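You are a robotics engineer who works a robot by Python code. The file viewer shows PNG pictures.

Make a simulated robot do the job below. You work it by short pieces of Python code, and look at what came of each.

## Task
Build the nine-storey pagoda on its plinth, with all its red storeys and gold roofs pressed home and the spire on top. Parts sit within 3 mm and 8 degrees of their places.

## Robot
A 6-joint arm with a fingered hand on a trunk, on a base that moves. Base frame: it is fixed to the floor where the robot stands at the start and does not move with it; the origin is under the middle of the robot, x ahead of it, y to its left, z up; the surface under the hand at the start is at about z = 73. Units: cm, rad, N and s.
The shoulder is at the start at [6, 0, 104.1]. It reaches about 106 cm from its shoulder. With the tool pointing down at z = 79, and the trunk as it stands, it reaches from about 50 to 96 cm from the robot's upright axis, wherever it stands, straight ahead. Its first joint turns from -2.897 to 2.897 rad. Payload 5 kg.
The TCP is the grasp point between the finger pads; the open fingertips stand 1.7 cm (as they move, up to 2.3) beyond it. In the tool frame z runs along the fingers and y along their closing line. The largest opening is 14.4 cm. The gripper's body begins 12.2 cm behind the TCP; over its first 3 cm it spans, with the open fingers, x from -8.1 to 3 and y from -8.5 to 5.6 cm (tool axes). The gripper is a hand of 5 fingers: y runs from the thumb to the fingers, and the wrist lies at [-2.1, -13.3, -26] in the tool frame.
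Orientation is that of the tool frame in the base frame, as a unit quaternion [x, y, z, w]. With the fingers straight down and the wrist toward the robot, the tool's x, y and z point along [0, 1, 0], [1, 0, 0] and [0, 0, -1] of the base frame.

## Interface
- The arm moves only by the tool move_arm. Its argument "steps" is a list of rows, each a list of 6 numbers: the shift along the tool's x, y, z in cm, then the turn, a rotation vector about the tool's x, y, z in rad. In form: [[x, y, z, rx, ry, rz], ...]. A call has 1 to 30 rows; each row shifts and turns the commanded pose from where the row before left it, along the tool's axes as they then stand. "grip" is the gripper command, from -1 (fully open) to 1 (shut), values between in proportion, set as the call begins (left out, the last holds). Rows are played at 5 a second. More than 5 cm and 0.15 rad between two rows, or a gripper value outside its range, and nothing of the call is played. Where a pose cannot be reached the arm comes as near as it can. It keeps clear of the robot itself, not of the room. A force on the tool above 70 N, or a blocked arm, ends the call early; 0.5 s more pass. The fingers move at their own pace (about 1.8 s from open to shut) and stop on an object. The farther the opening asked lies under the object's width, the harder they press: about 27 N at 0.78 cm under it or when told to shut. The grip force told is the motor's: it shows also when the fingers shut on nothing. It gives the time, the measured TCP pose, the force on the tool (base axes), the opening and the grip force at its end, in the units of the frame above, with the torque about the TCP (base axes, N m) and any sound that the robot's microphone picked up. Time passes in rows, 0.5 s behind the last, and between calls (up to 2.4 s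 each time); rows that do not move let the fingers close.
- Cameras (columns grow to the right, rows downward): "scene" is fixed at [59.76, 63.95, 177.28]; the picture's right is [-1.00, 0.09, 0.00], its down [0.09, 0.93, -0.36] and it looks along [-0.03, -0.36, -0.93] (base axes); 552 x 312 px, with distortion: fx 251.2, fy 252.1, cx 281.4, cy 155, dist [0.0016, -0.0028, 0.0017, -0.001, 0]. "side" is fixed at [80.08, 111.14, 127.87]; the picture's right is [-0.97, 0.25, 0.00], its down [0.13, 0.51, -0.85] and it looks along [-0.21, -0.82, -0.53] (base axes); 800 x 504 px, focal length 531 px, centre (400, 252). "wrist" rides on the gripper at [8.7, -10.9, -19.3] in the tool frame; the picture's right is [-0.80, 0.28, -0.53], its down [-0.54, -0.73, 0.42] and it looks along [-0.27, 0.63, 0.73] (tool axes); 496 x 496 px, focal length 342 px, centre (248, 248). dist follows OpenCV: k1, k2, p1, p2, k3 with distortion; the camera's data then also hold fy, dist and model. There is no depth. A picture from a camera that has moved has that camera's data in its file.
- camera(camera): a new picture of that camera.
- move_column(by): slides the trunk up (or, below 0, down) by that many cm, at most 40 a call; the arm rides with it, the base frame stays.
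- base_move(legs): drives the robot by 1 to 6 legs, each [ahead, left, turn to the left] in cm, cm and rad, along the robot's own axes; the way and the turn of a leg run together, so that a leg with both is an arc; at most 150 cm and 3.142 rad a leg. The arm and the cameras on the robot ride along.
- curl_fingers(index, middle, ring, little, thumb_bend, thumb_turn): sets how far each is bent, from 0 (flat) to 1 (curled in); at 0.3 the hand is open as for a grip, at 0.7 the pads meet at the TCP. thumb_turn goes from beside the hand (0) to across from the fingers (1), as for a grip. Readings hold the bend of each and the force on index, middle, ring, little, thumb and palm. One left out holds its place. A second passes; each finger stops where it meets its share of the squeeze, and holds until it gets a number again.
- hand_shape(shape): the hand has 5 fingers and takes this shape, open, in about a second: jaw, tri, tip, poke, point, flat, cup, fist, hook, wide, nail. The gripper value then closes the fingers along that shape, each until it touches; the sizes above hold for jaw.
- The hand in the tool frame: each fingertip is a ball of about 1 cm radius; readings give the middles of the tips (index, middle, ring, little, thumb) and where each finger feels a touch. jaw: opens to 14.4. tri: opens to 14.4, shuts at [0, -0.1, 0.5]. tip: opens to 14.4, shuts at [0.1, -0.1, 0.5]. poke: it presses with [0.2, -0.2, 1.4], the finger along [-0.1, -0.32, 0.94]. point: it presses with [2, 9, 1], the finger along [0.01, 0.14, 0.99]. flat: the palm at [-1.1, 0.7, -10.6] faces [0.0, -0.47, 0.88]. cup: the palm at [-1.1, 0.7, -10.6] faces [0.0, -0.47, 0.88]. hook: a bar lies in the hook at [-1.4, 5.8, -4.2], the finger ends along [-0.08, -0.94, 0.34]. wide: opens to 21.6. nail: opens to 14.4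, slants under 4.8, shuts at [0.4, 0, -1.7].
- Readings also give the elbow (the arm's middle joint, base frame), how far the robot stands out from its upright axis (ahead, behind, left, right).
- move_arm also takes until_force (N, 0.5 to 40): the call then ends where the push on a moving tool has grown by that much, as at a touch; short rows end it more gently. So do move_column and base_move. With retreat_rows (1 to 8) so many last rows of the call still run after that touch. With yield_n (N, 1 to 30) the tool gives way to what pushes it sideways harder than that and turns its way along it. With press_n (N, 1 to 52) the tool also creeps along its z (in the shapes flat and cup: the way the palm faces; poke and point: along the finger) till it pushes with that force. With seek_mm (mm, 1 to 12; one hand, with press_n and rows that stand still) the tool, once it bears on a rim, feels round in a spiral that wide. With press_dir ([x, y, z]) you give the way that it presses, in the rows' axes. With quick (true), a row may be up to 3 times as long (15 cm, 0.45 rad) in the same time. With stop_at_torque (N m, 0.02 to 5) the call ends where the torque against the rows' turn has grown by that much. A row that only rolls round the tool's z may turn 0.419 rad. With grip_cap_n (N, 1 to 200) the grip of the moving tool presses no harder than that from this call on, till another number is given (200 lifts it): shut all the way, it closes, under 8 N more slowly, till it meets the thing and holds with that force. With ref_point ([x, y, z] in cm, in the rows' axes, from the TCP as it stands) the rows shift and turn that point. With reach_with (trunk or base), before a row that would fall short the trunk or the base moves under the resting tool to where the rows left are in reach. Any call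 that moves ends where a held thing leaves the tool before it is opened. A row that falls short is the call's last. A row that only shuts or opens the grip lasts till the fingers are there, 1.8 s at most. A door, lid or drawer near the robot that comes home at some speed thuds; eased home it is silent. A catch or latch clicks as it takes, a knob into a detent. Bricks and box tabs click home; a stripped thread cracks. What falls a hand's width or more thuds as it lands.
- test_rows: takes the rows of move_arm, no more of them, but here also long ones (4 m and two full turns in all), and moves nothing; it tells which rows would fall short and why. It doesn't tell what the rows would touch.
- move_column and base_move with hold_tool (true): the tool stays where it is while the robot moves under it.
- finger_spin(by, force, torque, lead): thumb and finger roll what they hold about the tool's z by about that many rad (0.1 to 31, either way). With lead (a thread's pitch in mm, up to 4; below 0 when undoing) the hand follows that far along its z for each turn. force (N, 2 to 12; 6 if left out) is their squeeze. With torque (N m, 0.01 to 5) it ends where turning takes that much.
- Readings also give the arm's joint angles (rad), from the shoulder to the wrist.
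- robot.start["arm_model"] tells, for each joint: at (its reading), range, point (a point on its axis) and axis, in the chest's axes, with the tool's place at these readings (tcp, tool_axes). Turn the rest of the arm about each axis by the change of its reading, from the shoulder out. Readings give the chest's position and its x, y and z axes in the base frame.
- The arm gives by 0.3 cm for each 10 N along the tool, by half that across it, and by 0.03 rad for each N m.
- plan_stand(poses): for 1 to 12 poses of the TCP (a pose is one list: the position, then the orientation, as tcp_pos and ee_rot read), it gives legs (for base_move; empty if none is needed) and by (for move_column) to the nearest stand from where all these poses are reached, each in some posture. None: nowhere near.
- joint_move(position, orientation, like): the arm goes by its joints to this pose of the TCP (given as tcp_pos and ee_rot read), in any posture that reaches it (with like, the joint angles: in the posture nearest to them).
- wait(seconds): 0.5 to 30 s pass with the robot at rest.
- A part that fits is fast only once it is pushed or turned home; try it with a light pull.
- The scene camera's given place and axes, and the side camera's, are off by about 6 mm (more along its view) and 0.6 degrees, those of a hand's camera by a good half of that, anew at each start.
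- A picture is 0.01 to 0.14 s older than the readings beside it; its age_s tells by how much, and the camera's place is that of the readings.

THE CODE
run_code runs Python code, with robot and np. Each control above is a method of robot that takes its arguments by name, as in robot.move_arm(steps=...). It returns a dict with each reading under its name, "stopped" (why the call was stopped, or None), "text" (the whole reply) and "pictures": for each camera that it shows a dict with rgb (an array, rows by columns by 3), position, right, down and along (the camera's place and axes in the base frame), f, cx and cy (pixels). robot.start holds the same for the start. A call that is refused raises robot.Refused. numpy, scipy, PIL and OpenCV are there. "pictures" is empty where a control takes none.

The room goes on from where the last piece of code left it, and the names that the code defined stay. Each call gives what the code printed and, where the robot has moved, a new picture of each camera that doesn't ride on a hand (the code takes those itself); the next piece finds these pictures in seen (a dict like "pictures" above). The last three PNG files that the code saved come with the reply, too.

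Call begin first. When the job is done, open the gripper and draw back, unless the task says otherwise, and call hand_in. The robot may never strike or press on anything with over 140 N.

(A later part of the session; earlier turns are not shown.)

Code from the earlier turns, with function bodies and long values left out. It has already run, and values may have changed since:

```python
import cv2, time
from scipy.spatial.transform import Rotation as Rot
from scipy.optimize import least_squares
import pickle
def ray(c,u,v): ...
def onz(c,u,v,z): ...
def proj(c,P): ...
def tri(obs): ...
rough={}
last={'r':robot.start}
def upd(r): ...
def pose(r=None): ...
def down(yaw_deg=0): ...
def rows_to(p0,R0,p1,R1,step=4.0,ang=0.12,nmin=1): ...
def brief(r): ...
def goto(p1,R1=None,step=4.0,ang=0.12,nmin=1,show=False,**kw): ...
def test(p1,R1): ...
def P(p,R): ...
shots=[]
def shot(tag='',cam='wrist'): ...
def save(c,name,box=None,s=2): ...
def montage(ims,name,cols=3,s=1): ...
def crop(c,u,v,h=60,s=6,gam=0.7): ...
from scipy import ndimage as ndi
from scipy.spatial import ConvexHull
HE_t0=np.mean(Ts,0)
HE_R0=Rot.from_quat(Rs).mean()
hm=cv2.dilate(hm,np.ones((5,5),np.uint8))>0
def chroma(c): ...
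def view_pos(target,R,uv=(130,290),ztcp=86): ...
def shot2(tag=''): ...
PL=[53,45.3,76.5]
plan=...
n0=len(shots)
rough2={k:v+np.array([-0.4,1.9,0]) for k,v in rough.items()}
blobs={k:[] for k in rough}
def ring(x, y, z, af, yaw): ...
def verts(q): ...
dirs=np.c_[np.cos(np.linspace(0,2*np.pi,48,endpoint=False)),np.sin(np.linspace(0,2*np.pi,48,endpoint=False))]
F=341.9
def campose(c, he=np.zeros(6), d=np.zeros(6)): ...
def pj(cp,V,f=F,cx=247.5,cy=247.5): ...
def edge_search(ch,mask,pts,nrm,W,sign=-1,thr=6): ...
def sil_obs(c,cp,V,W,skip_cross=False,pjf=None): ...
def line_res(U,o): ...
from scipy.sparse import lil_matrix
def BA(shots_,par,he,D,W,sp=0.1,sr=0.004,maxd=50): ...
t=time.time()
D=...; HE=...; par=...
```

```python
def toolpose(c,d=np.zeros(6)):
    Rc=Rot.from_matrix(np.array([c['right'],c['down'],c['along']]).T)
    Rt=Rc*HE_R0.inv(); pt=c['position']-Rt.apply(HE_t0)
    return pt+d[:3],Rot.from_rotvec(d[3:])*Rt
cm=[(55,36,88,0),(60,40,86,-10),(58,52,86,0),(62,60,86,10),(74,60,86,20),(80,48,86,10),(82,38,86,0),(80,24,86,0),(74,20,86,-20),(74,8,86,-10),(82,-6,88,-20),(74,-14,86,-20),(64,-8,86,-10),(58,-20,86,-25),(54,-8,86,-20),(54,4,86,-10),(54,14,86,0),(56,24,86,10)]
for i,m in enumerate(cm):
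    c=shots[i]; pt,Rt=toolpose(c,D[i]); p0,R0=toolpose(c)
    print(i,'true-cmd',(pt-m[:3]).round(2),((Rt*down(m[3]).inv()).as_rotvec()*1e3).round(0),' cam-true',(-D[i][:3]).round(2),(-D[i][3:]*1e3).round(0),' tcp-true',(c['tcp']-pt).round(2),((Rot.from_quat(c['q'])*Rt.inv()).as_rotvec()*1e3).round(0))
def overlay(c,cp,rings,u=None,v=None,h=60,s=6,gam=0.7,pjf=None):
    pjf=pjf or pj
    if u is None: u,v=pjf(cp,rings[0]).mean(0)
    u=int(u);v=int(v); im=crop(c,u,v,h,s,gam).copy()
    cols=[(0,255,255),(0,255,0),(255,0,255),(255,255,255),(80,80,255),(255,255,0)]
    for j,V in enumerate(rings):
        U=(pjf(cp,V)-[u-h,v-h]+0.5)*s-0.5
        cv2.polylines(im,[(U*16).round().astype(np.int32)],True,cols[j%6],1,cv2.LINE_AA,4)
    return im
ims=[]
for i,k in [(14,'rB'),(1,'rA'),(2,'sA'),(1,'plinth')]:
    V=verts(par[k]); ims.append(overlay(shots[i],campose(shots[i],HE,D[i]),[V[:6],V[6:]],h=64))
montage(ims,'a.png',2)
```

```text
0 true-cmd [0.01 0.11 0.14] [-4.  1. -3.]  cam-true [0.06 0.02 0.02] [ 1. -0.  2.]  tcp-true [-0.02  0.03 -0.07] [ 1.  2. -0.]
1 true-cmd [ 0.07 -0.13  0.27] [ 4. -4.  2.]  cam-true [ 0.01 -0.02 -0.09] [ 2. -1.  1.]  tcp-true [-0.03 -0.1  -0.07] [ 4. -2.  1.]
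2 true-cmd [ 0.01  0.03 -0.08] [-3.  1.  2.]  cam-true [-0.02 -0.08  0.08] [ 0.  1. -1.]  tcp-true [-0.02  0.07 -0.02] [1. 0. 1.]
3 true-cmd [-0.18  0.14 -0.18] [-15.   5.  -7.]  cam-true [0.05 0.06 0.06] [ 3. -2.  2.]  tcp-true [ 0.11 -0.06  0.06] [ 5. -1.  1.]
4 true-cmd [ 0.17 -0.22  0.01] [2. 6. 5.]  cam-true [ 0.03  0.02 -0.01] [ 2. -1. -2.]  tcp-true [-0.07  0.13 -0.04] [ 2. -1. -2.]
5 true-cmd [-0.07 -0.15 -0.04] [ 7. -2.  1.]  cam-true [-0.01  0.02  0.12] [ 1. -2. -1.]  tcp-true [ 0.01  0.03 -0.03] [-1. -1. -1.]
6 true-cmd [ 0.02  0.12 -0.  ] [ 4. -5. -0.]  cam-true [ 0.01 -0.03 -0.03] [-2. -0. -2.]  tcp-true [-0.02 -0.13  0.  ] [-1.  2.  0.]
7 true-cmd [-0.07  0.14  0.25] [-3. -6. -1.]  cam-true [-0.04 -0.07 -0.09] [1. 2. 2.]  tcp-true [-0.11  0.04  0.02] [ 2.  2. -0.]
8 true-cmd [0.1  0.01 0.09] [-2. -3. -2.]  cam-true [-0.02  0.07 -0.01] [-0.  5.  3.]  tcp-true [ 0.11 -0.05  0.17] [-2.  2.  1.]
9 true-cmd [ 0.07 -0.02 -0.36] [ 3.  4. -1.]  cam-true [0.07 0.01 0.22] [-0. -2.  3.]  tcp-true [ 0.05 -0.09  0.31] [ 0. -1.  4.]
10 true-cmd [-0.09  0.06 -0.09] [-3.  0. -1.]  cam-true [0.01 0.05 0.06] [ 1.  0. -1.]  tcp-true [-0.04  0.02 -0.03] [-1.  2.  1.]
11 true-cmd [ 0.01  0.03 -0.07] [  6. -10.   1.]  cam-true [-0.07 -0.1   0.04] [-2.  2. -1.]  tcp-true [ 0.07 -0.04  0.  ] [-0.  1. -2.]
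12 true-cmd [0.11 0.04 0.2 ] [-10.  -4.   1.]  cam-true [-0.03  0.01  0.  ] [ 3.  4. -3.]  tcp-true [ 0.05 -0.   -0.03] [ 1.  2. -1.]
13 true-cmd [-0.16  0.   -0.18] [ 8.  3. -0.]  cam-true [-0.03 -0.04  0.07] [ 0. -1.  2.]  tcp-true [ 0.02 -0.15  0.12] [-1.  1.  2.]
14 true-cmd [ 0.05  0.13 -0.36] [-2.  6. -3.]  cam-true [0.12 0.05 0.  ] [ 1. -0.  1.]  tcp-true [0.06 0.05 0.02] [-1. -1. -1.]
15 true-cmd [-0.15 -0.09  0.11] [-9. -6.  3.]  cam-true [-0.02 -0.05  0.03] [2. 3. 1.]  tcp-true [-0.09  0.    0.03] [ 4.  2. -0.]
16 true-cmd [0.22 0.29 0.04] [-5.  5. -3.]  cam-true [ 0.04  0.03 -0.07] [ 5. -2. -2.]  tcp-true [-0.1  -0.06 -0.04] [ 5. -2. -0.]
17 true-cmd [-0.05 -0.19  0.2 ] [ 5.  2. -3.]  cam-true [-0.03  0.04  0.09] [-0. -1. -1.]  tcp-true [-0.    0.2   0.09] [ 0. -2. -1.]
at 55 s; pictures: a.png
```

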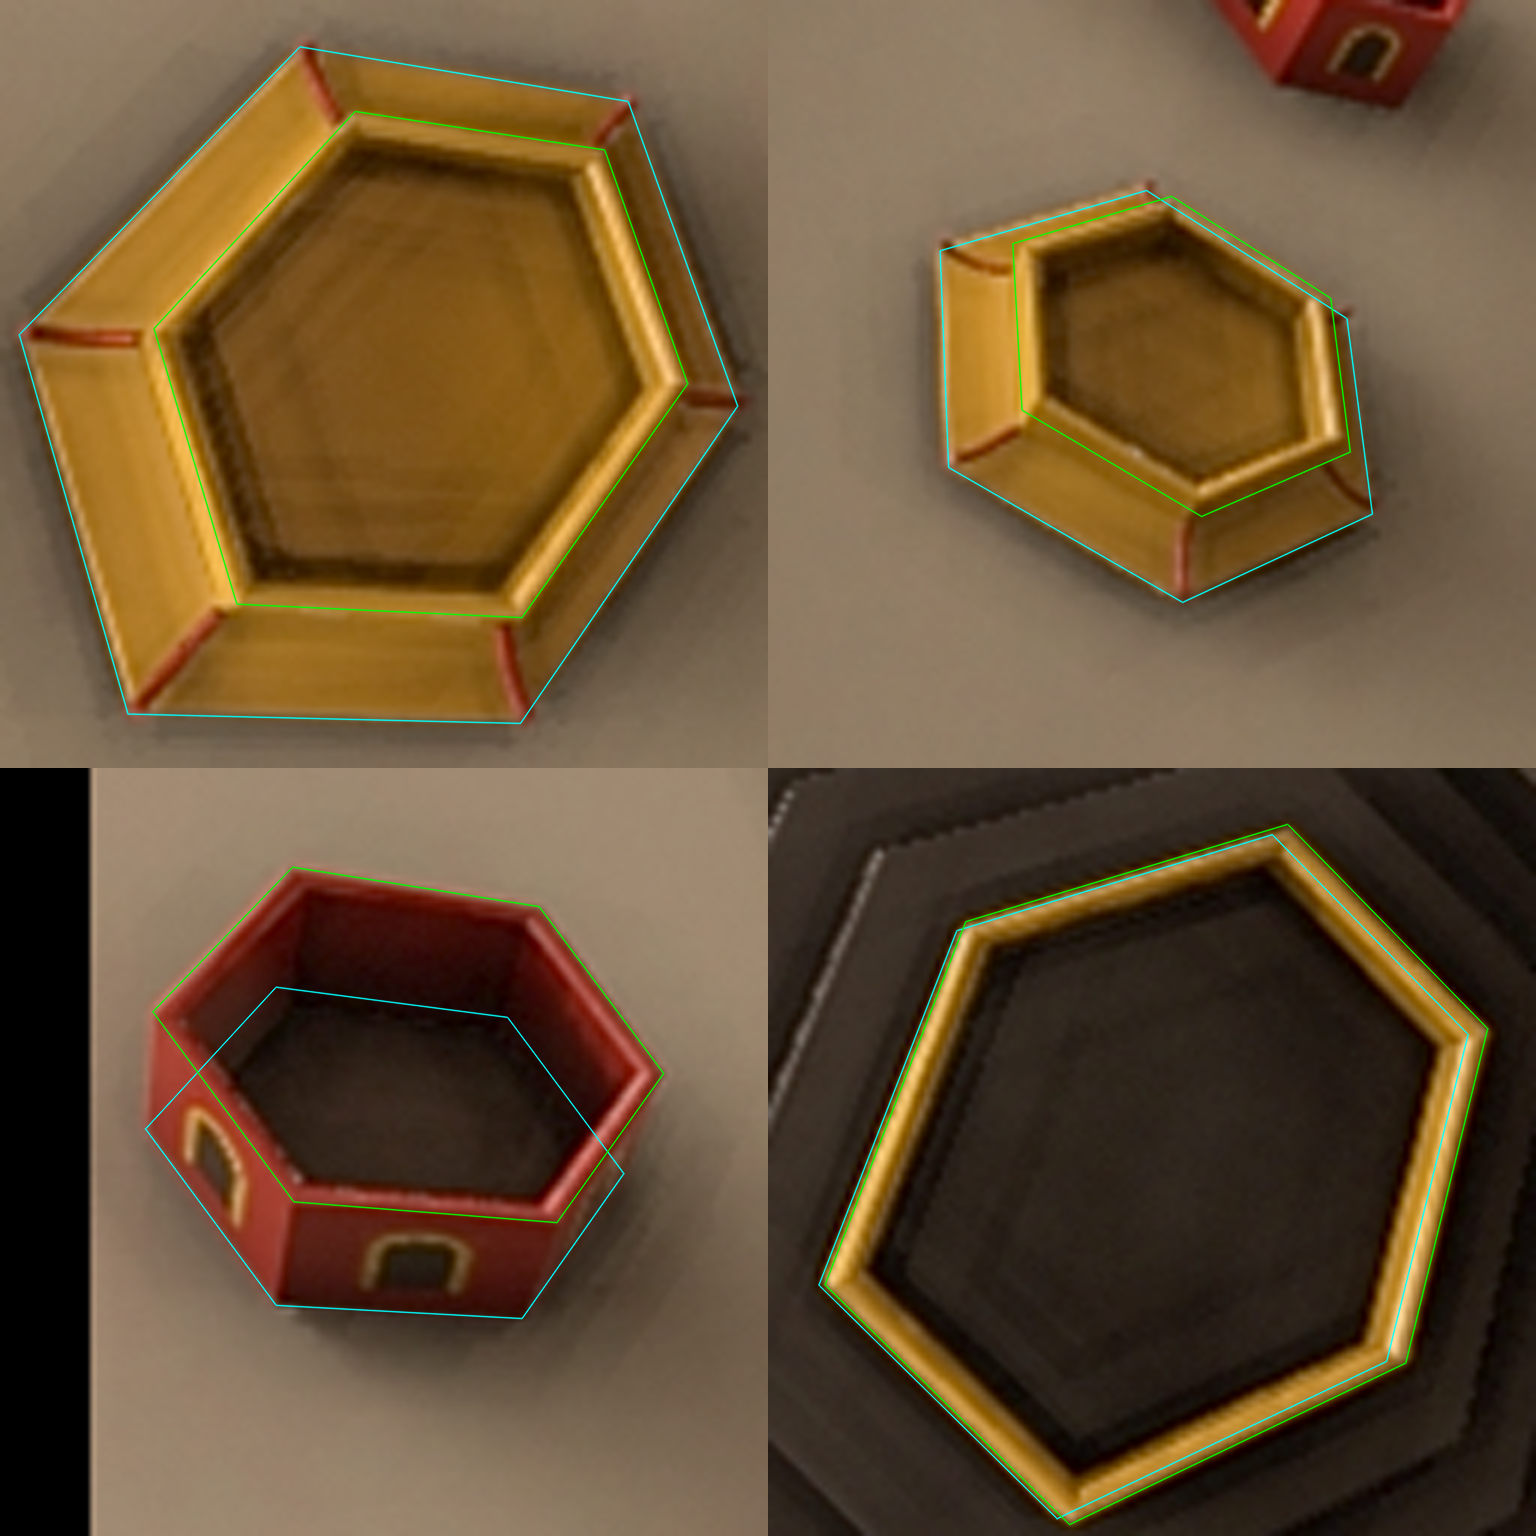

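```python
def locate(c,keys,W=(5,3,2),sp=0.07,sr=0.002):
    d=np.zeros(6)
    for w in W:
        cp=campose(c,HE,d); ob=[]
        for k in keys:
            V=verts(par[k]); o=sil_obs(c,cp,V,w,skip_cross=k[0]=='r')
            if len(o)>=8: ob.append((V,np.array(o)))
        def res(d):
            cp=campose(c,HE,d); r=np.concatenate([line_res(pj(cp,V),o) for V,o in ob])/0.5
            r=np.sign(r)*np.sqrt(np.log1p(r**2))*0.7
            return np.r_[r,d/np.r_[[sp]*3,[sr]*3]]
        d=least_squares(res,d,x_scale=np.r_[[.1]*3,[.003]*3]).x
    return d
r=goto([55,38,84],down(-20),show=True)
keys=[k for k in par]
for st in ([0,0,0],[0,0,0],[0.1,0,0],[0.1,0,0],[0,0.1,0],[0,0,1],[0,0,-1],[0,0,-4],[0,0,4],[-.2,-.1,0]):
    r=upd(robot.move_arm(steps=[st+[0,0,0]])); c=shot2('t'); d=locate(c,keys); pt,Rt=toolpose(c,d)
    print(st,'true',down(-20).inv().apply(pt-[55,38,84]).round(2),((Rt*down(-20).inv()).as_rotvec()*1e3).round(0),'read',down(-20).inv().apply(np.array(r['tcp_pos'])-[55,38,84]).round(2),((Rot.from_quat(r['ee_rot'])*down(-20).inv()).as_rotvec()*1e3).round(0))
```

```text
p=[55.42 38.3  83.88] yaw=-20.4 z=[ 0.006 -0.005 -1.   ] F=[0.6, 0.2, 0.0] T=[-0.01, 0.03, 0.04] w=14.39 ff=0.2 stop=None
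[0, 0, 0] true [0.37 0.26 0.11] [-5. -3. -7.] read [0.4  0.3  0.15] [-3. -2. -4.]
[0, 0, 0] true [0.37 0.23 0.13] [-4.  1. -7.] read [0.4  0.29 0.16] [-3. -2. -4.]
[0.1, 0, 0] true [0.4  0.2  0.14] [-4.  1. -6.] read [0.51 0.09 0.16] [-4. -1. -4.]
[0.1, 0, 0] true [0.46 0.16 0.13] [-4.  0. -6.] read [0.52 0.1  0.16] [-4. -1. -4.]
[0, 0.1, 0] true [0.46 0.18 0.11] [-4.  1. -6.] read [0.44 0.28 0.19] [-4.  2. -4.]
[0, 0, 1] true [0.43 0.2  1.1 ] [-4.  2. -6.] read [0.32 0.19 1.25] [-4.  2. -4.]
[0, 0, -1] true [0.49 0.09 0.2 ] [-4. -0. -6.] read [0.54 0.02 0.24] [-3.  0. -4.]
[0, 0, -4] true [ 0.31  0.18 -4.05] [-3. -4. -6.] read [ 0.25  0.26 -4.03] [-3. -2. -6.]
[0, 0, 4] true [0.34 0.22 0.21] [-4.  5. -6.] read [0.35 0.19 0.12] [-3.  0. -6.]
[-0.2, -0.1, 0] true [0.16 0.07 0.11] [-4.  0. -6.] read [ 0.07  0.04 -0.02] [-3. -2. -6.]
at 63 s; pictures: scene, side
```

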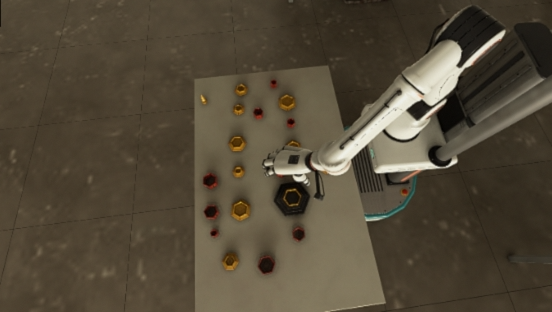

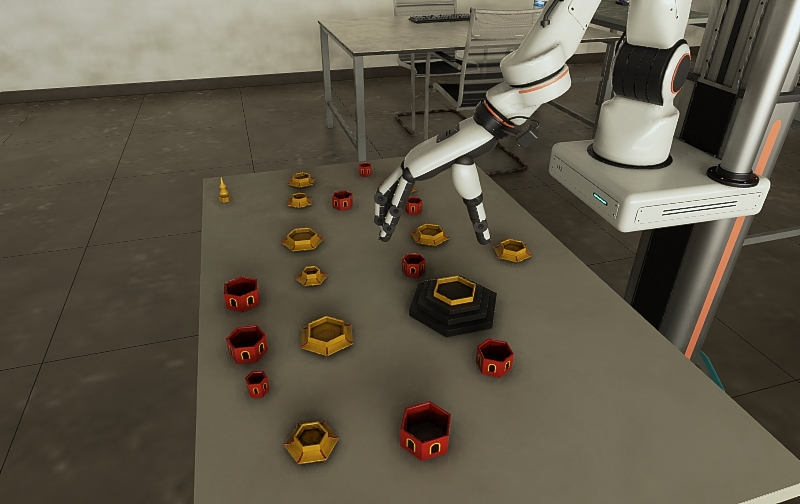

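```python
goto([62,38,90],down(-20))
ims=[];hs={}
for sh in ('tri','tip'):
    r=upd(robot.hand_shape(shape=sh))
    for g in (0.0,0.2,0.4,0.65):
        r=upd(robot.move_arm(steps=[[0]*6],grip=g)); print(sh,g,r['width'],r['fingertips'],r['bend'])
        c=shot2(sh); hs[(sh,g)]=c
        im=c['rgb'].copy()
        pc=HE_t0+HE[:3]; Rc=(Rot.from_rotvec(HE[3:])*HE_R0).as_matrix()
        for u in pj((pc,Rc),np.r_[c['tips'],[[0,0,0]]]): cv2.circle(im,(int(u[0]),int(u[1])),2,(0,255,0),-1)
        ims.append(im[150:450,100:400])
    if sh=='tri': s1=robot.camera(camera='side')['pictures']['side']
montage(ims,'a.png',4,1.3)
s2=robot.camera(camera='side')['pictures']['side']
montage([s1['rgb'][50:300,280:530],s2['rgb'][50:300,280:530]],'b.png',2,3)
```

```text
tri 0.0 7.19 [[1.15, 4.65, 0.66], [-1.25, 4.59, 0.57], [-3.45, -0.97, -7.92], [-5.13, -1.09, -8.81], [0.04, -4.76, 0.46]] [0.5, 0.5, 0.95, 0.96, 0.5, 1.0]
tri 0.2 5.69 [[1.2, 3.98, 0.59], [-1.23, 4.0, 0.63], [-3.45, -0.97, -7.92], [-5.05, -1.11, -8.77], [0.01, -4.03, 0.41]] [0.54, 0.54, 0.95, 0.96, 0.53, 1.0]
tri 0.4 4.25 [[1.19, 3.24, 0.6], [-1.15, 3.19, 0.59], [-3.51, -0.99, -7.87], [-5.26, -1.25, -8.81], [-0.16, -3.34, 0.38]] [0.58, 0.58, 0.95, 0.96, 0.58, 1.0]
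tri 0.65 2.52 [[1.17, 1.98, 0.47], [-1.22, 2.1, 0.54], [-3.51, -1.01, -8.06], [-5.16, -1.19, -8.94], [0.09, -2.04, 0.36]] [0.65, 0.65, 0.96, 0.97, 0.63, 1.0]
tip 0.0 6.96 [[-0.07, 4.52, 0.54], [-1.22, -0.48, -6.75], [-3.53, -0.99, -7.82], [-5.17, -1.16, -8.79], [0.0, -4.76, 0.32]] [0.5, 0.93, 0.95, 0.96, 0.52, 1.0]
tip 0.2 5.8 [[-0.06, 3.89, 0.47], [-1.22, -0.48, -6.75], [-3.53, -0.99, -7.82], [-5.13, -1.21, -8.85], [0.04, -4.0, 0.36]] [0.54, 0.93, 0.95, 0.96, 0.54, 1.0]
tip 0.4 4.08 [[-0.03, 3.18, 0.6], [-1.31, -0.58, -6.67], [-3.53, -0.99, -7.82], [-5.24, -1.23, -8.79], [-0.04, -3.21, 0.45]] [0.58, 0.93, 0.95, 0.96, 0.59, 1.0]
tip 0.65 2.61 [[0.12, 2.25, 0.44], [-1.23, -0.55, -6.72], [-3.53, -0.99, -7.82], [-5.2, -1.25, -8.65], [0.0, -2.31, 0.41]] [0.63, 0.93, 0.95, 0.96, 0.63, 1.0]
at 78 s; pictures: scene, side, a.png, b.png
```

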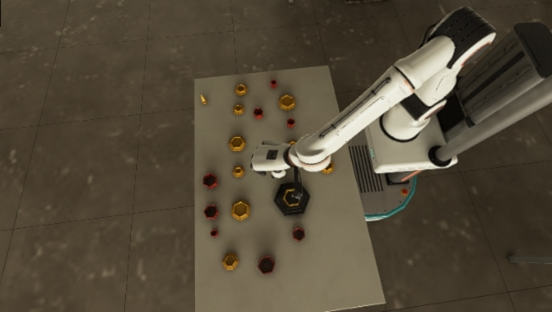

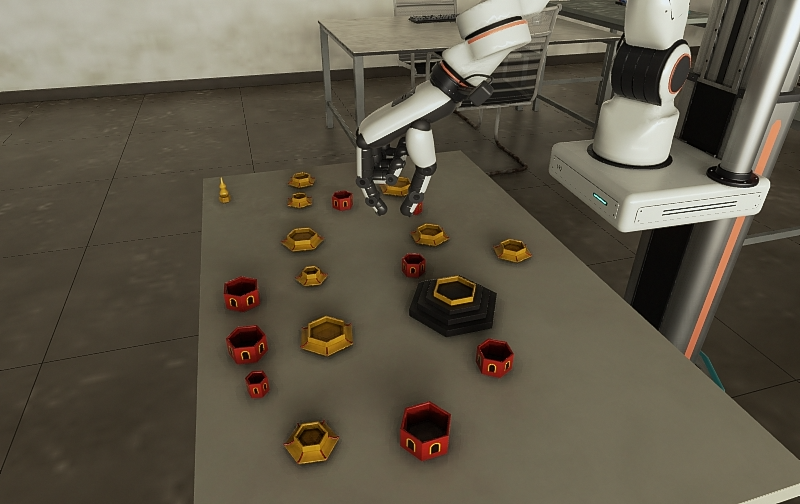

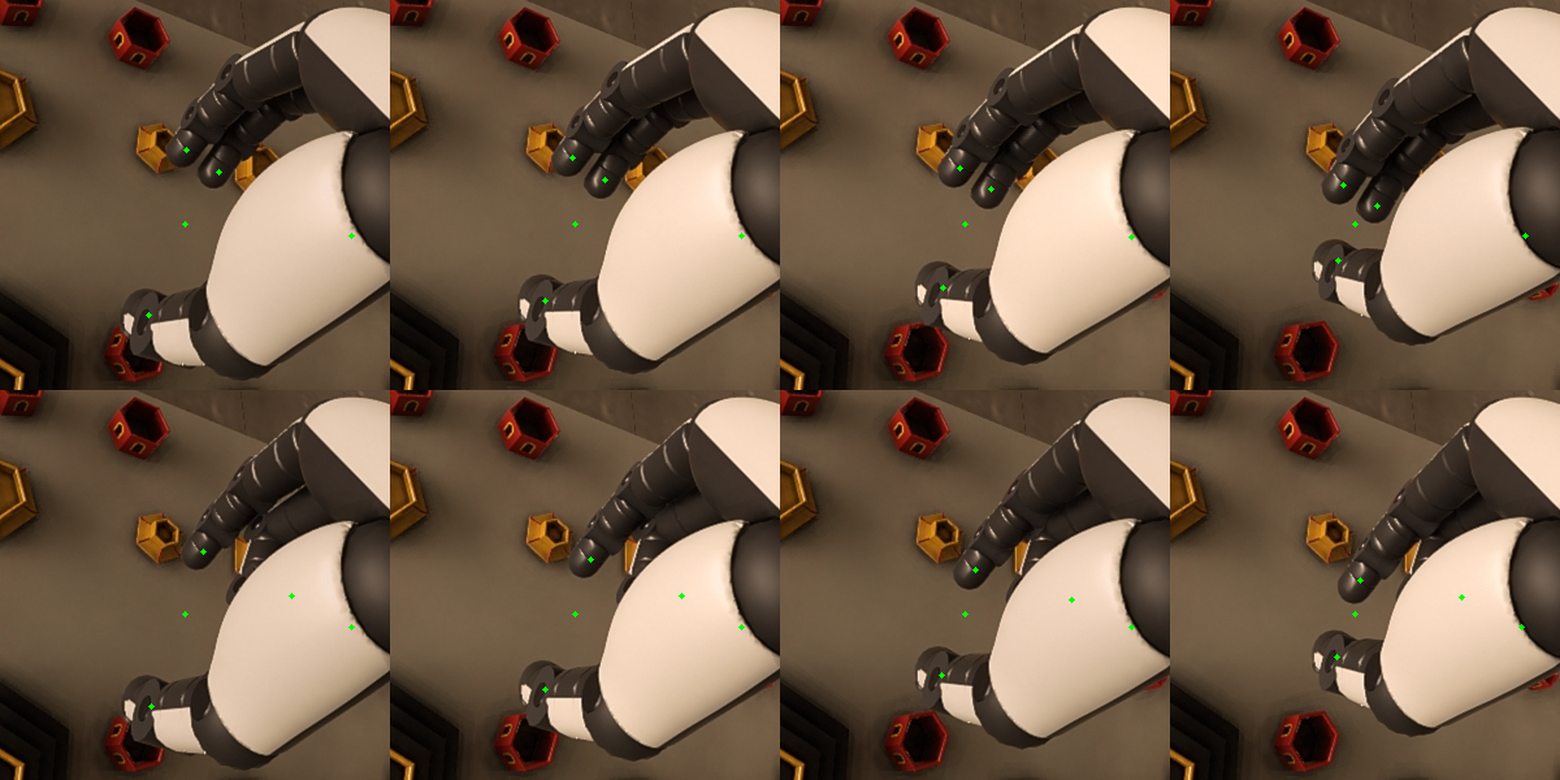

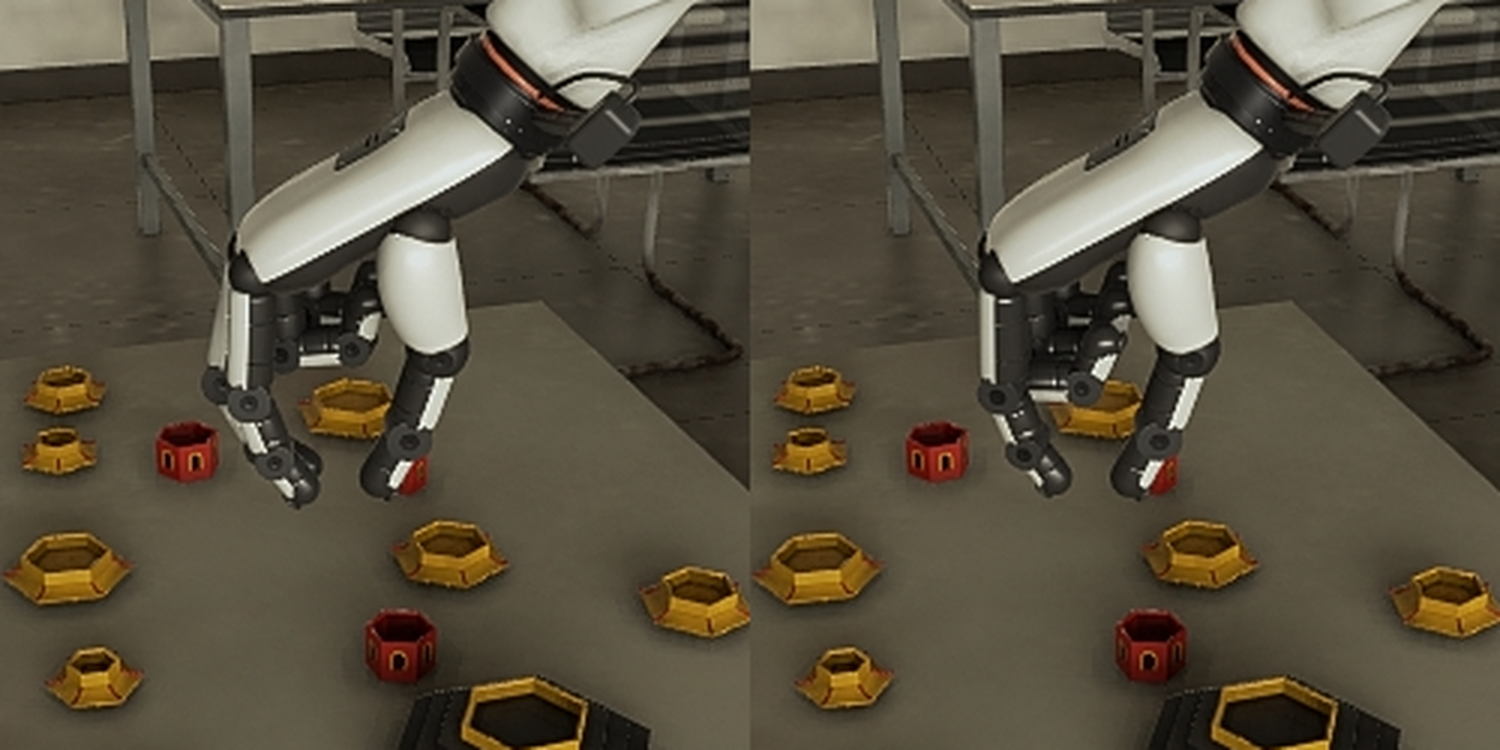

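```python
shots=[c for c in shots if c['tag'] in('sv','pl')]
r=upd(robot.hand_shape(shape='jaw')); r=upd(robot.move_arm(steps=[[0]*6],grip=-1))
n0=len(shots)
for tg,yw,tilt,uv,z in [(PL,-20,(0,22,0),(130,300),88),(PL,-20,(0,-22,0),(130,300),88),([75,48,74],-10,(25,0,0),(130,300),87),([75,48,74],-10,(-25,0,0),(130,300),87),([75,48,74],0,(0,-28,0),(130,250),85),([75,31,74],0,(0,20,0),(130,300),86),([75,18,74],0,(15,-28,0),(130,250),85)]:
    R=Rot.from_rotvec(np.radians(tilt))*down(yw); p=view_pos(tg,R,uv,z)
    t=test(p,R)
    if 'every row' not in t: print(tg,yw,p.round(1),t[:300]); continue
    tips=np.array(eval(t.split('(base frame): ')[1].split('\n')[0]))
    if tips[:,2].min()<80.5: print('low',tips); continue
    r=goto(p,R,show=True); shot2('sv')
montage([c['rgb'] for c in shots[n0:]],'a.png',4,0.75)
D=np.r_[D,np.zeros((len(shots)-n0,6))]
for W in (4,2.5,2):
    par,HE,D,obs=BA(shots,par,HE,D,W,sp=0.07,sr=0.0022)
for k in par: print(k,par[k].round(2))
```

```text
p=[53.34 39.72 87.96] yaw=-21.1 z=[-0.368  0.008 -0.93 ] F=[-0.1, -0.1, -0.2] T=[0.01, 0.01, 0.04] w=13.58 ff=0.0 stop=None
[53, 45.3, 76.5] -20 [42.5 40.7 88. ] would fall short: row 2 (row 2: joint 3 at its end (1 is at the shoulder); short by 1.4 cm and 0.105 rad; the last pose is in reach with the trunk moved by -10.0 cm; with reach_with the robot looks for a place from which the rows are in reach)
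fingertips at the last pose, as now bent (base frame): [
p=[69.59 36.25 87.  ] yaw=-8.9 z=[-0.015  0.419 -0.908] F=[0.6, 0.1, -0.8] T=[-0.01, 0.04, 0.02] w=13.58 ff=0.1 stop=None
p=[71.61 47.4  86.84] yaw=-9.3 z=[ 0.002 -0.423 -0.906] F=[0.7, -0.4, 0.3] T=[-0.01, 0.0, 0.04] w=13.58 ff=0.1 stop=None
p=[57.5  39.04 84.97] yaw=0.0 z=[ 0.474  0.    -0.88 ] F=[-0.4, 0.1, -0.6] T=[-0.01, -0.02, 0.0] w=13.58 ff=0.0 stop=None
p=[76.91 24.37 86.16] yaw=0.3 z=[-0.348 -0.001 -0.938] F=[-0.7, 0.5, -0.7] T=[0.0, -0.02, 0.01] w=13.58 ff=0.1 stop=None
p=[53.49  4.6  84.98] yaw=-4.5 z=[ 0.48   0.242 -0.843] F=[0.4, 0.0, -1.1] T=[0.03, 0.04, 0.02] w=13.58 ff=0.1 stop=None
n 6390 mad px 0.1814512199479898 he [-0.0195  0.096  -0.103  -0.0044 -0.0059 -0.001 ] sd [0.0284 0.0322 0.0719 0.0009 0.0007 0.0007] bias -0.01
n 6423 mad px 0.16787780311238476 he [-0.0358  0.0969 -0.1259 -0.0044 -0.0055 -0.0009] sd [0.0288 0.0326 0.0721 0.0009 0.0007 0.0007] bias 0.01
n 6449 mad px 0.1597739964990334 he [-0.0323  0.1061 -0.1436 -0.0042 -0.0056 -0.0009] sd [0.0289 0.0326 0.0723 0.0009 0.0007 0.0007] bias 0.01
plinth [53.4  44.88 32.57  6.41 76.25  6.42 77.08]
sA [65.69 69.27 35.39  5.76 73.03  5.76 76.12]
sB [86.9  47.57 24.43  4.97 73.05  4.97 76.  ]
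sC [87.58 34.39 59.19  5.39 73.08  5.39 76.06]
sD [52.31 59.25 58.53  4.58 73.    4.58 75.84]
sE [57.02 32.73 11.04  3.77 73.05  3.77 75.73]
sF [65.39  3.   36.94  4.18 72.98  4.18 75.75]
sG [50.45  9.32 10.31  3.39 72.97  3.39 75.59]
sH [85.67 55.95 21.42  2.55 73.05  2.55 75.54]
sI [ 56.87 -13.36  50.89   2.98  72.97   2.98  75.52]
rA [75.08 47.55 52.64  7.78 73.58  5.69 75.01]
rB [51.08 -2.38 58.4   8.23 73.49  5.59 75.24]
rC [75.83 17.41 25.07  7.4  73.48  5.35 74.96]
rD [50.55 21.83 59.73  7.05 73.44  4.93 74.93]
rF [79.55 66.71 25.17  5.76 73.64  3.74 75.02]
rG [ 73.27 -11.69  42.9    6.2   73.4    3.7   75.11]
rH [75.58 30.85 26.48  5.01 73.51  2.69 75.14]
rI [74.8  -0.48 53.84  5.41 73.42  3.02 75.03]
at 100 s; pictures: scene, side, a.png
```

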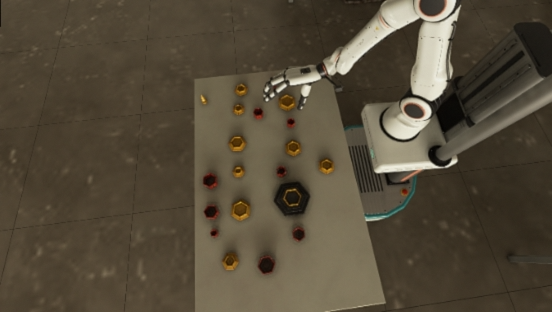

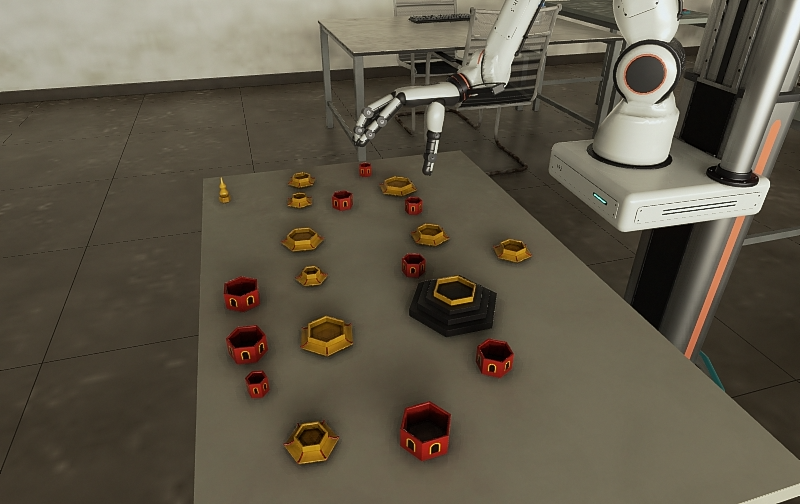

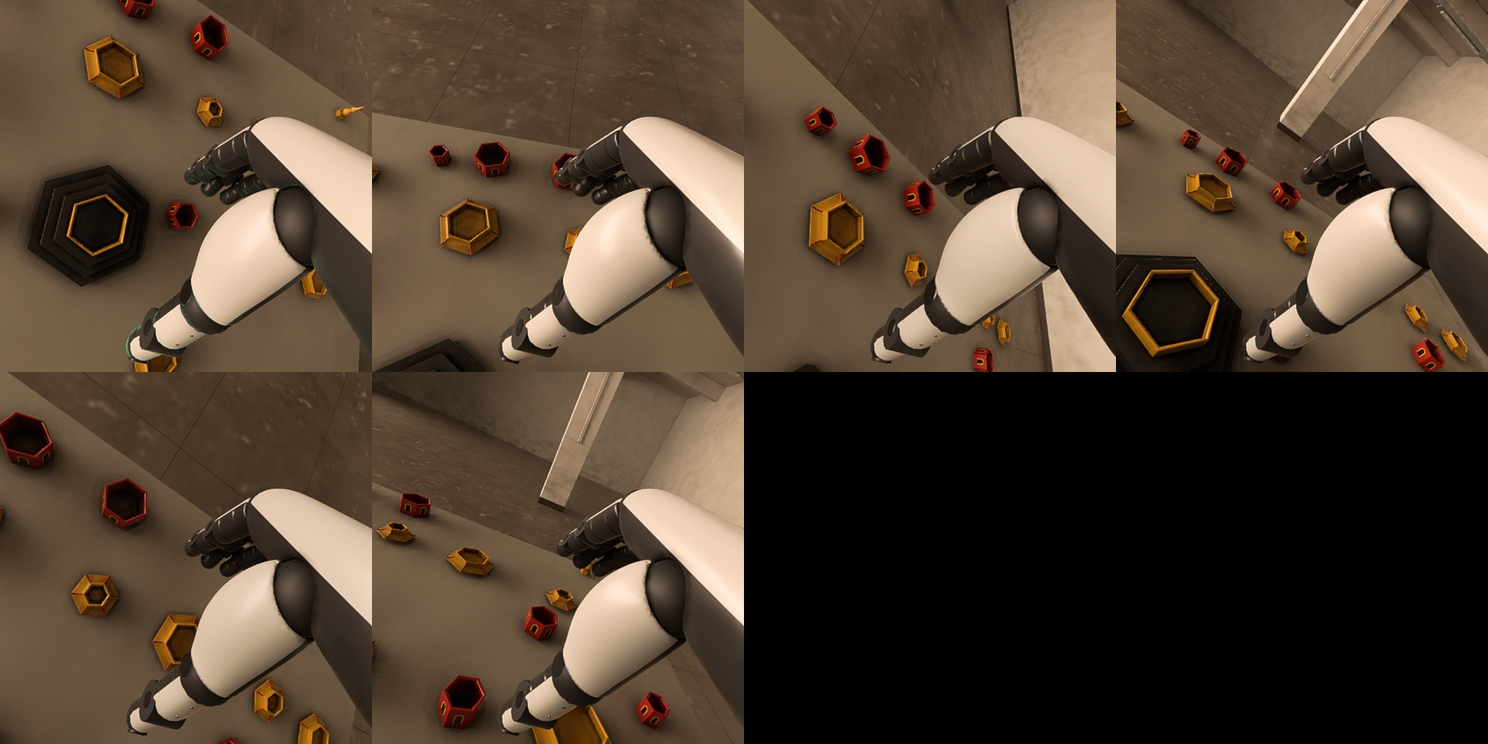

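```python
pickle.dump((shots,par,HE,D),open('calib.pkl','wb'))
goto([63,20,86],down(-20))
r=upd(robot.hand_shape(shape='tri')); r=upd(robot.move_arm(steps=[[0]*6],grip=0.3))
goto([63,20,77],down(-20),show=True); goto([63,20,75.5],down(-20),show=True)
r=upd(robot.move_arm(steps=[[0,0,0.1,0,0,0]]*15,until_force=2.5)); print(r['text'])
r=upd(robot.wait(seconds=0.5)); print(brief(r))
c=shot2('touch'); d=locate(c,list(par)); print(toolpose(c,d)[0],toolpose(c)[0])
for i in range(3):
    r=upd(robot.move_arm(steps=[[0,0,0.1,0,0,0],[0]*6,[0]*6])); print(brief(r),r['finger forces'],r['fingertips'][:2],r['fingertips'][4])
goto([63,20,80],down(-20),show=True)
ims=[]
for i,k,a in [(32,'rA',5.0),(35,'rA',5.0),(13,'rG',3.4),(37,'rC',4.6)]:
    q=par[k]; R_=[ring(q[0],q[1],73.48,q[3],q[2]),ring(q[0],q[1],75.05,a+0.6,q[2]),ring(q[0],q[1],74.35,a+0.6,q[2])]
    ims.append(overlay(shots[i],campose(shots[i],HE,D[i]),R_,h=48,s=8))
montage(ims,'a.png',2)
```

```text
p=[59.97 15.28 84.99] yaw=-13.4 z=[ 0.149  0.078 -0.986] F=[0.3, 0.3, 0.4] T=[-0.04, 0.01, 0.0] w=4.94 ff=0.1 stop=None
p=[60.14 15.4  84.36] yaw=-13.5 z=[ 0.138  0.079 -0.987] F=[-0.8, 0.0, 0.2] T=[0.0, 0.02, 0.0] w=4.94 ff=0.1 stop=None
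clock: 111.8
tcp_pos: [60.29, 15.59, 82.98]
ee_rot: [0.781, 0.619, 0.083, 0.008]
force: [-1.0, 0.1, 0.2]
torque: [-0.02, 0.0, 0.02]
width: 4.94
finger_force: 0.1
shape: tri
bend: [0.56, 0.56, 0.95, 0.96, 0.56, 1.0]
finger forces: [0.0, 0.0, 0.0, 0.0, 0.0, 0.0]
fingertips: [[1.19, 3.53, 0.54], [-1.23, 3.5, 0.67], [-3.45, -1.05, -7.87], [-5.07, -1.23, -8.89], [0.02, -3.61, 0.38]]
joint angles: [0.145, 0.194, 0.0, 2.328, 2.868, 0.178, -2.824]
elbow: [16.78, 18.01, 138.28]
joints allow a turn about the tool's z of: [0.0, 0.0]
trunk travel left (down, up): [-45.0, 14.0]
robot x, y, heading: [0.17, 19.6, -0.003]
stands out: [68.2, 31.9, 31.9, 31.9]
chest position: [0.15, 19.78, 104.13]
chest axes: [[1.0, -0.0017, -0.0008], [0.0017, 1.0, -0.0003], [0.0008, 0.0003, 1.0]]
p=[60.29 15.59 82.98] yaw=-13.6 z=[ 0.14   0.09  -0.986] F=[0.8, -0.7, 0.0] T=[0.06, 0.04, 0.01] w=4.94 ff=0.1 stop=None
[60.33194757 15.53785117 82.97625648] [60.3276431  15.52927588 82.91180844]
p=[60.44 15.68 82.85] yaw=-13.4 z=[ 0.139  0.09  -0.986] F=[0.4, 0.3, -0.3] T=[0.0, 0.04, 0.0] w=4.94 ff=0.1 stop=None [0.0, 0.0, 0.1, 0.1, 0.0, 0.1] [[1.19, 3.53, 0.54], [-1.23, 3.5, 0.67]] [0.02, -3.61, 0.38]
p=[60.44 15.67 82.85] yaw=-13.6 z=[ 0.14   0.09  -0.986] F=[0.3, -0.9, 0.4] T=[0.0, -0.04, 0.02] w=4.94 ff=0.1 stop=None [0.0, 0.1, 0.0, 0.0, 0.0, 0.0] [[1.19, 3.53, 0.54], [-1.23, 3.5, 0.67]] [0.02, -3.61, 0.38]
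p=[60.54 15.67 82.67] yaw=-13.4 z=[ 0.139  0.09  -0.986] F=[0.2, -0.3, 0.8] T=[0.02, -0.02, 0.0] w=4.94 ff=0.1 stop=None [0.1, 0.0, 0.0, 0.0, 0.0, 0.0] [[1.19, 3.53, 0.54], [-1.23, 3.5, 0.67]] [0.02, -3.61, 0.38]
p=[60.54 15.67 82.67] yaw=-13.4 z=[ 0.139  0.09  -0.986] F=[0.2, 0.1, 0.6] T=[0.0, -0.02, 0.01] w=4.94 ff=0.1 stop=None
at 115 s; pictures: scene, side, a.png
```

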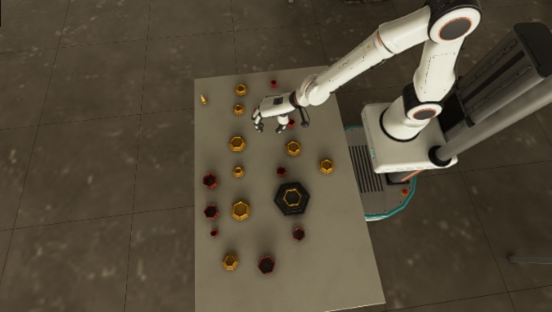

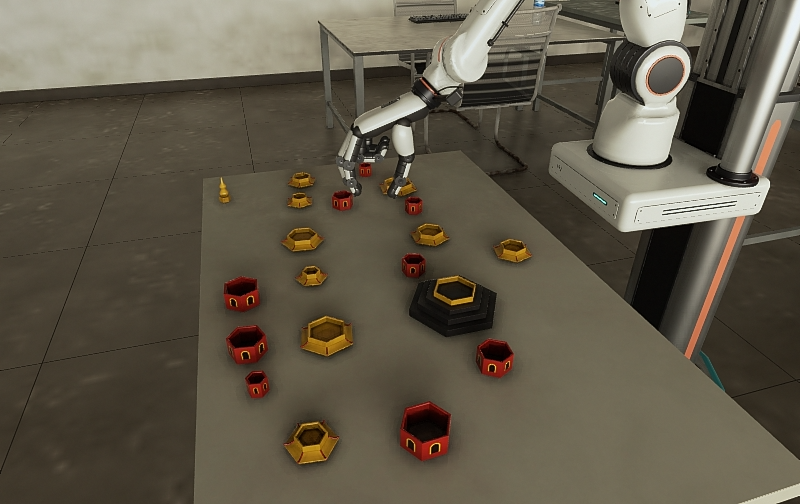

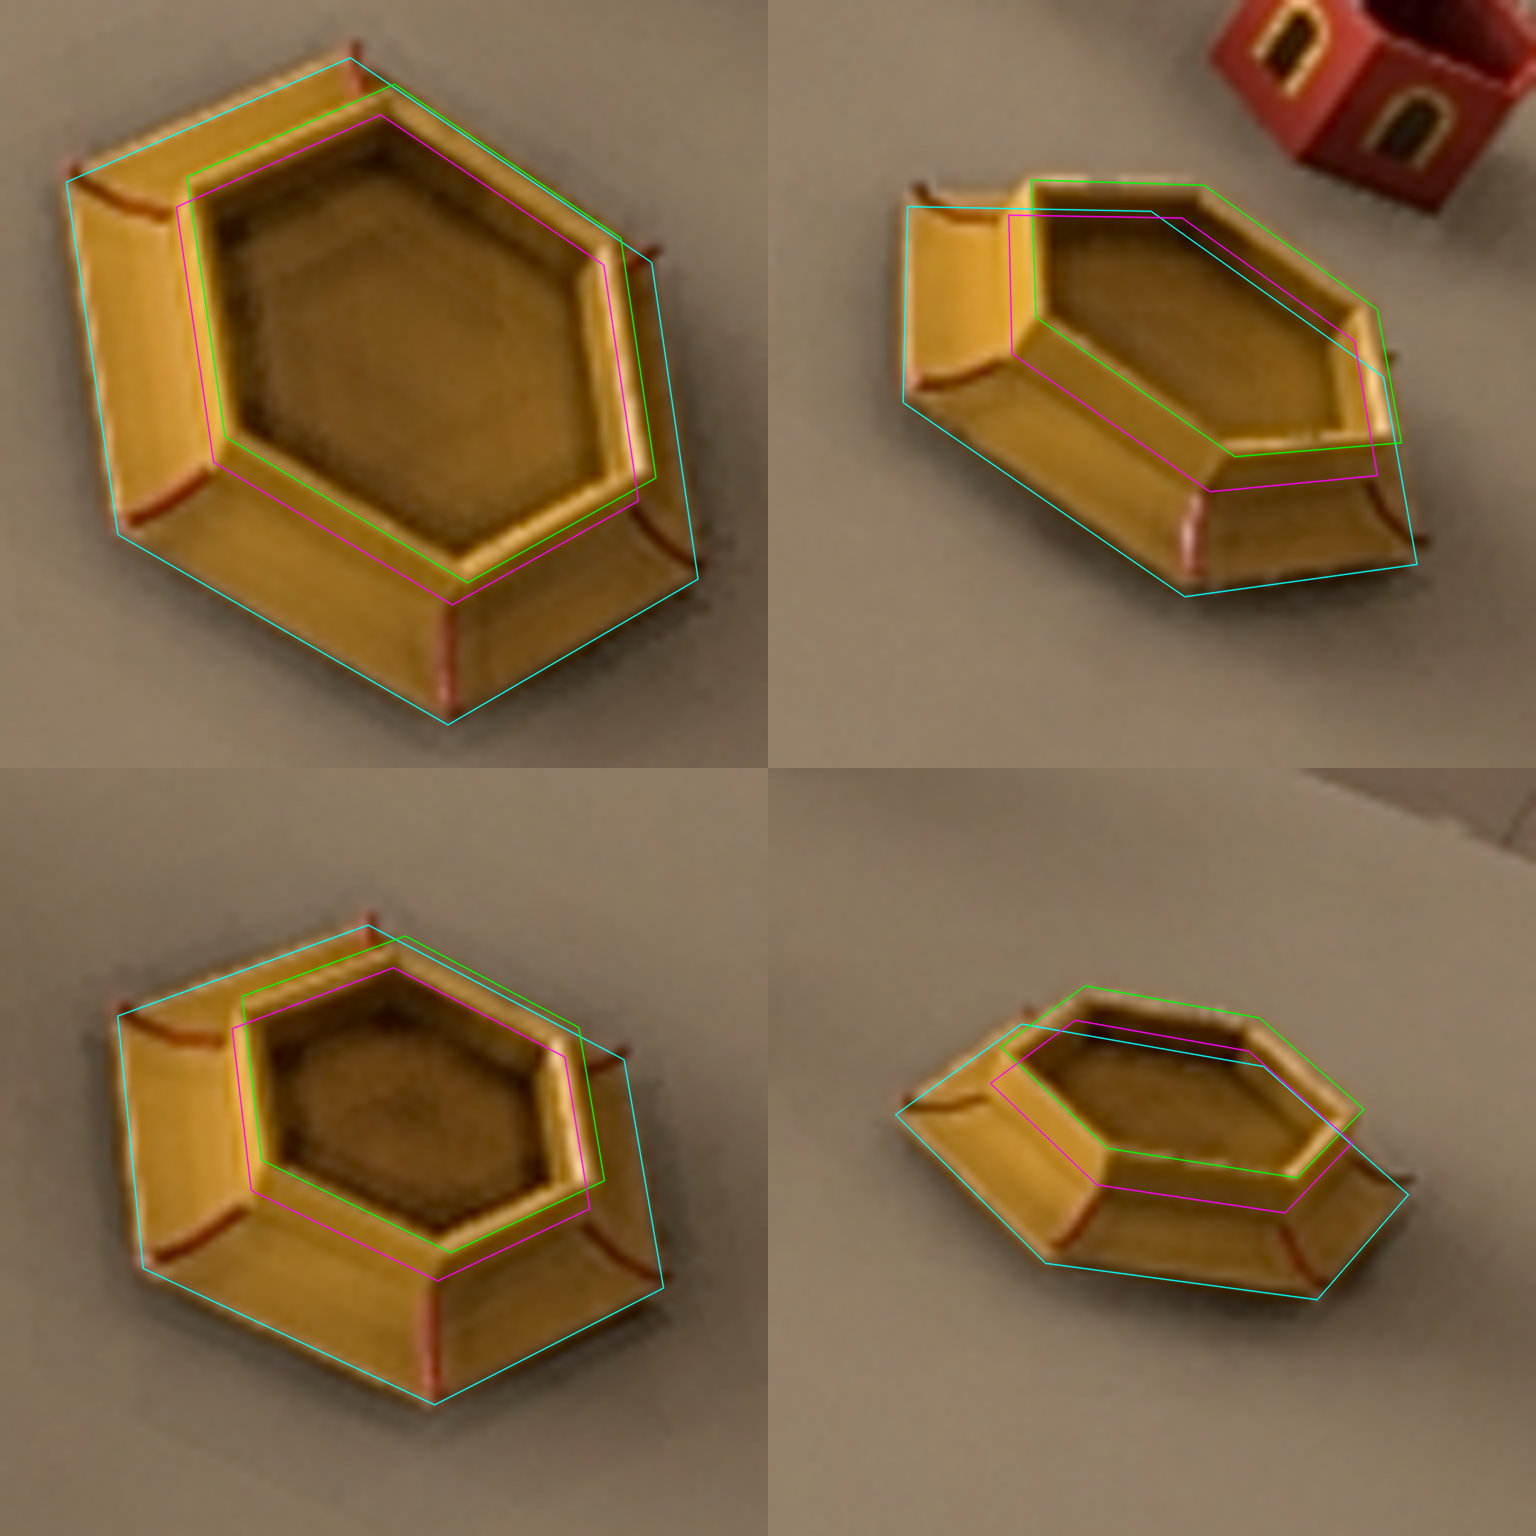

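```python
print(r['text'][:600])
AM=robot.start['arm_model']; JI=[0,1,3,4,5,6]
AX=np.array(AM['axis'],float); PT=np.array(AM['point'],float); AT=np.array(AM['at']); RG=np.array(AM['range'])
for j in JI: AX[j]/=np.linalg.norm(AX[j])
TR0=Rot.from_matrix(np.array(AM['tool_axes']).T).as_matrix()
def rod(a,t):
    K=np.array([[0,-a[2],a[1]],[a[2],0,-a[0]],[-a[1],a[0],0]]); return np.eye(3)+np.sin(t)*K+(1-np.cos(t))*K@K
def fk(q,chest=None):
    Rm=np.eye(3);t=np.zeros(3);ax=[];pt=[]
    for j in JI:
        ax.append(Rm@AX[j]);pt.append(Rm@PT[j]+t)
        Rj=rod(AX[j],q[j]-AT[j]); t=Rm@(PT[j]-Rj@PT[j])+t; Rm=Rm@Rj
    p=Rm@np.array(AM['tcp'])+t; R=Rm@TR0
    J=np.array([np.r_[np.cross(a,p-o),a] for a,o in zip(ax,pt)]).T
    cpos,cax=chest or (np.array(last['r']['chest position']),np.array(last['r']['chest axes']).T)
    return cax@p+cpos,cax@R,np.r_[cax@J[:3],cax@J[3:]]
def ik(p,R,q0,chest=None,it=40):
    q=np.array(q0,float);Rm=R.as_matrix(); W=np.r_[1,1,1,30,30,30.]
    for _ in range(it):
        pp,RR,J=fk(q,chest); e=np.r_[p-pp,Rot.from_matrix(Rm@RR.T).as_rotvec()]*W
        if np.linalg.norm(e)<0.01: break
        J=J*W[:,None]; dq=np.linalg.solve(J.T@J+0.05*np.eye(6),J.T@e); dq*=min(1,0.3/abs(dq).max()); q[JI]+=dq
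    return q,np.linalg.norm(e)
def simpath(wps,q=None,chest=None):
    q=np.array(last['r']['joint angles']) if q is None else q; p0,R0,_=fk(q,chest); R0=Rot.from_matrix(R0); Q=[q];emax=0
    for p1,R1 in wps:
        p1=np.array(p1,float); rv=(R0.inv()*R1).as_rotvec(); n=int(max(1,np.linalg.norm(p1-p0)/1.5,np.linalg.norm(rv)/0.04))
        for i in range(1,n+1):
            q,e=ik(p0+(p1-p0)*i/n,R0*Rot.from_rotvec(rv*i/n),q,chest); Q.append(q);emax=max(emax,e)
        p0,R0=p1,R1
    Q=np.array(Q); marg=np.minimum(Q-RG[:,0],RG[:,1]-Q)[:,JI].min()
    return dict(q=Q[-1].round(2),marg=round(marg,2),sing=round(abs(Q[:,5]).min(),2),err=round(emax,2))
print(fk(last['r']['joint angles'])[0],last['r']['tcp_pos'])
qn=np.array([0,0.2,0,2.0,-0.5,0.6,0.5])
for z in (79,90,100,110):
    for yw in (-57,-27,3,33,63,93):
        q,e=ik(np.array([53.4,44.9,z]),down(yw),qn,it=200); print(z,yw,q.round(2),round(e,2))
```

```text
clock: 114.4
tcp_pos: [60.54, 15.67, 82.67]
ee_rot: [0.78, 0.62, 0.083, 0.008]
force: [0.2, -0.3, 0.8]
mean force: [0.16, 0.17, -0.38]
torque: [0.02, -0.02, 0.0]
width: 4.94
finger_force: 0.1
shape: tri
bend: [0.56, 0.56, 0.95, 0.96, 0.56, 1.0]
finger forces: [0.1, 0.0, 0.0, 0.0, 0.0, 0.0]
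fingertips: [[1.19, 3.53, 0.54], [-1.23, 3.5, 0.67], [-3.45, -1.05, -7.87], [-5.07, -1.23, -8.89], [0.02, -3.61, 0.38]]
joint angles: [0.143, 0.206, 0.0, 2.325, 2.88, 0.188, -2.84]
elbow: [17.06, 18.19, 137.75]
joints allow a turn about the tool's z of: [0.0, 0.0]
trunk travel left (down, up): [-45.0, 14.0]

[60.48125046 15.6266776  82.73154317] [60.54, 15.67, 82.67]
79 -57 [-0.75  0.53  0.    1.87 -1.1   1.2   1.92] 0.0
79 -27 [-0.71  0.4   0.    2.09 -1.28  0.8   1.85] 0.0
79 3 [-0.58  0.31  0.    2.24 -1.59  0.36  1.84] 0.0
79 33 [-0.41  0.3   0.    2.24 -1.15 -0.13  1.08] 0.0
79 63 [-0.28  0.39  0.    2.11  1.09  0.56 -2.05] 0.0
79 93 [-0.24  0.52  0.    1.88  0.65  0.98 -2.32] 0.01
90 -57 [-0.75  0.35  0.    1.82 -1.1   1.41  1.67] 0.0
90 -27 [-0.71  0.19  0.    2.04 -1.11  0.97  1.49] 0.0
90 3 [-0.58  0.08  0.    2.18 -0.94  0.5   1.08] 0.0
90 33 [-0.41  0.07  0.    2.19  0.32  0.3  -0.6 ] 0.0
90 63 [-0.28  0.18  0.    2.06  0.68  0.72 -1.66] 0.0
90 93 [-0.24  0.34  0.    1.83  0.46  1.17 -2.16] 0.0
100 -57 [-0.75  0.25  0.    1.7  -1.14  1.64  1.44] 0.01
100 -27 [-0.71  0.06  0.    1.93 -1.04  1.18  1.21] 0.0
100 3 [-0.58 -0.06  0.    2.06 -0.73  0.73  0.7 ] 0.0
100 33 [-0.41 -0.06  0.    2.07  0.06  0.59 -0.47] 0.0
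100 63 [-0.28  0.05  0.    1.94  0.42  0.93 -1.46] 0.0
100 93 [-0.24  0.23  0.    1.72  0.31  1.37 -2.06] 0.0
110 -57 [-0.75  0.2   0.    1.52 -1.24  1.89  1.19] 0.0
110 -27 [-0.71  0.01  0.    1.74 -1.04  1.41  0.96] 0.0
110 3 [-0.58 -0.12  0.    1.87 -0.68  1.    0.45] 0.0
110 33 [-0.41 -0.12  0.    1.88 -0.08  0.88 -0.47] 0.0
110 63 [-0.28 -0.    0.    1.75  0.24  1.16 -1.35] 0.0
110 93 [-0.24  0.19  0.    1.53  0.18  1.6  -1.99] 0.0
at 115 s; pictures: none, as the robot has not moved
```

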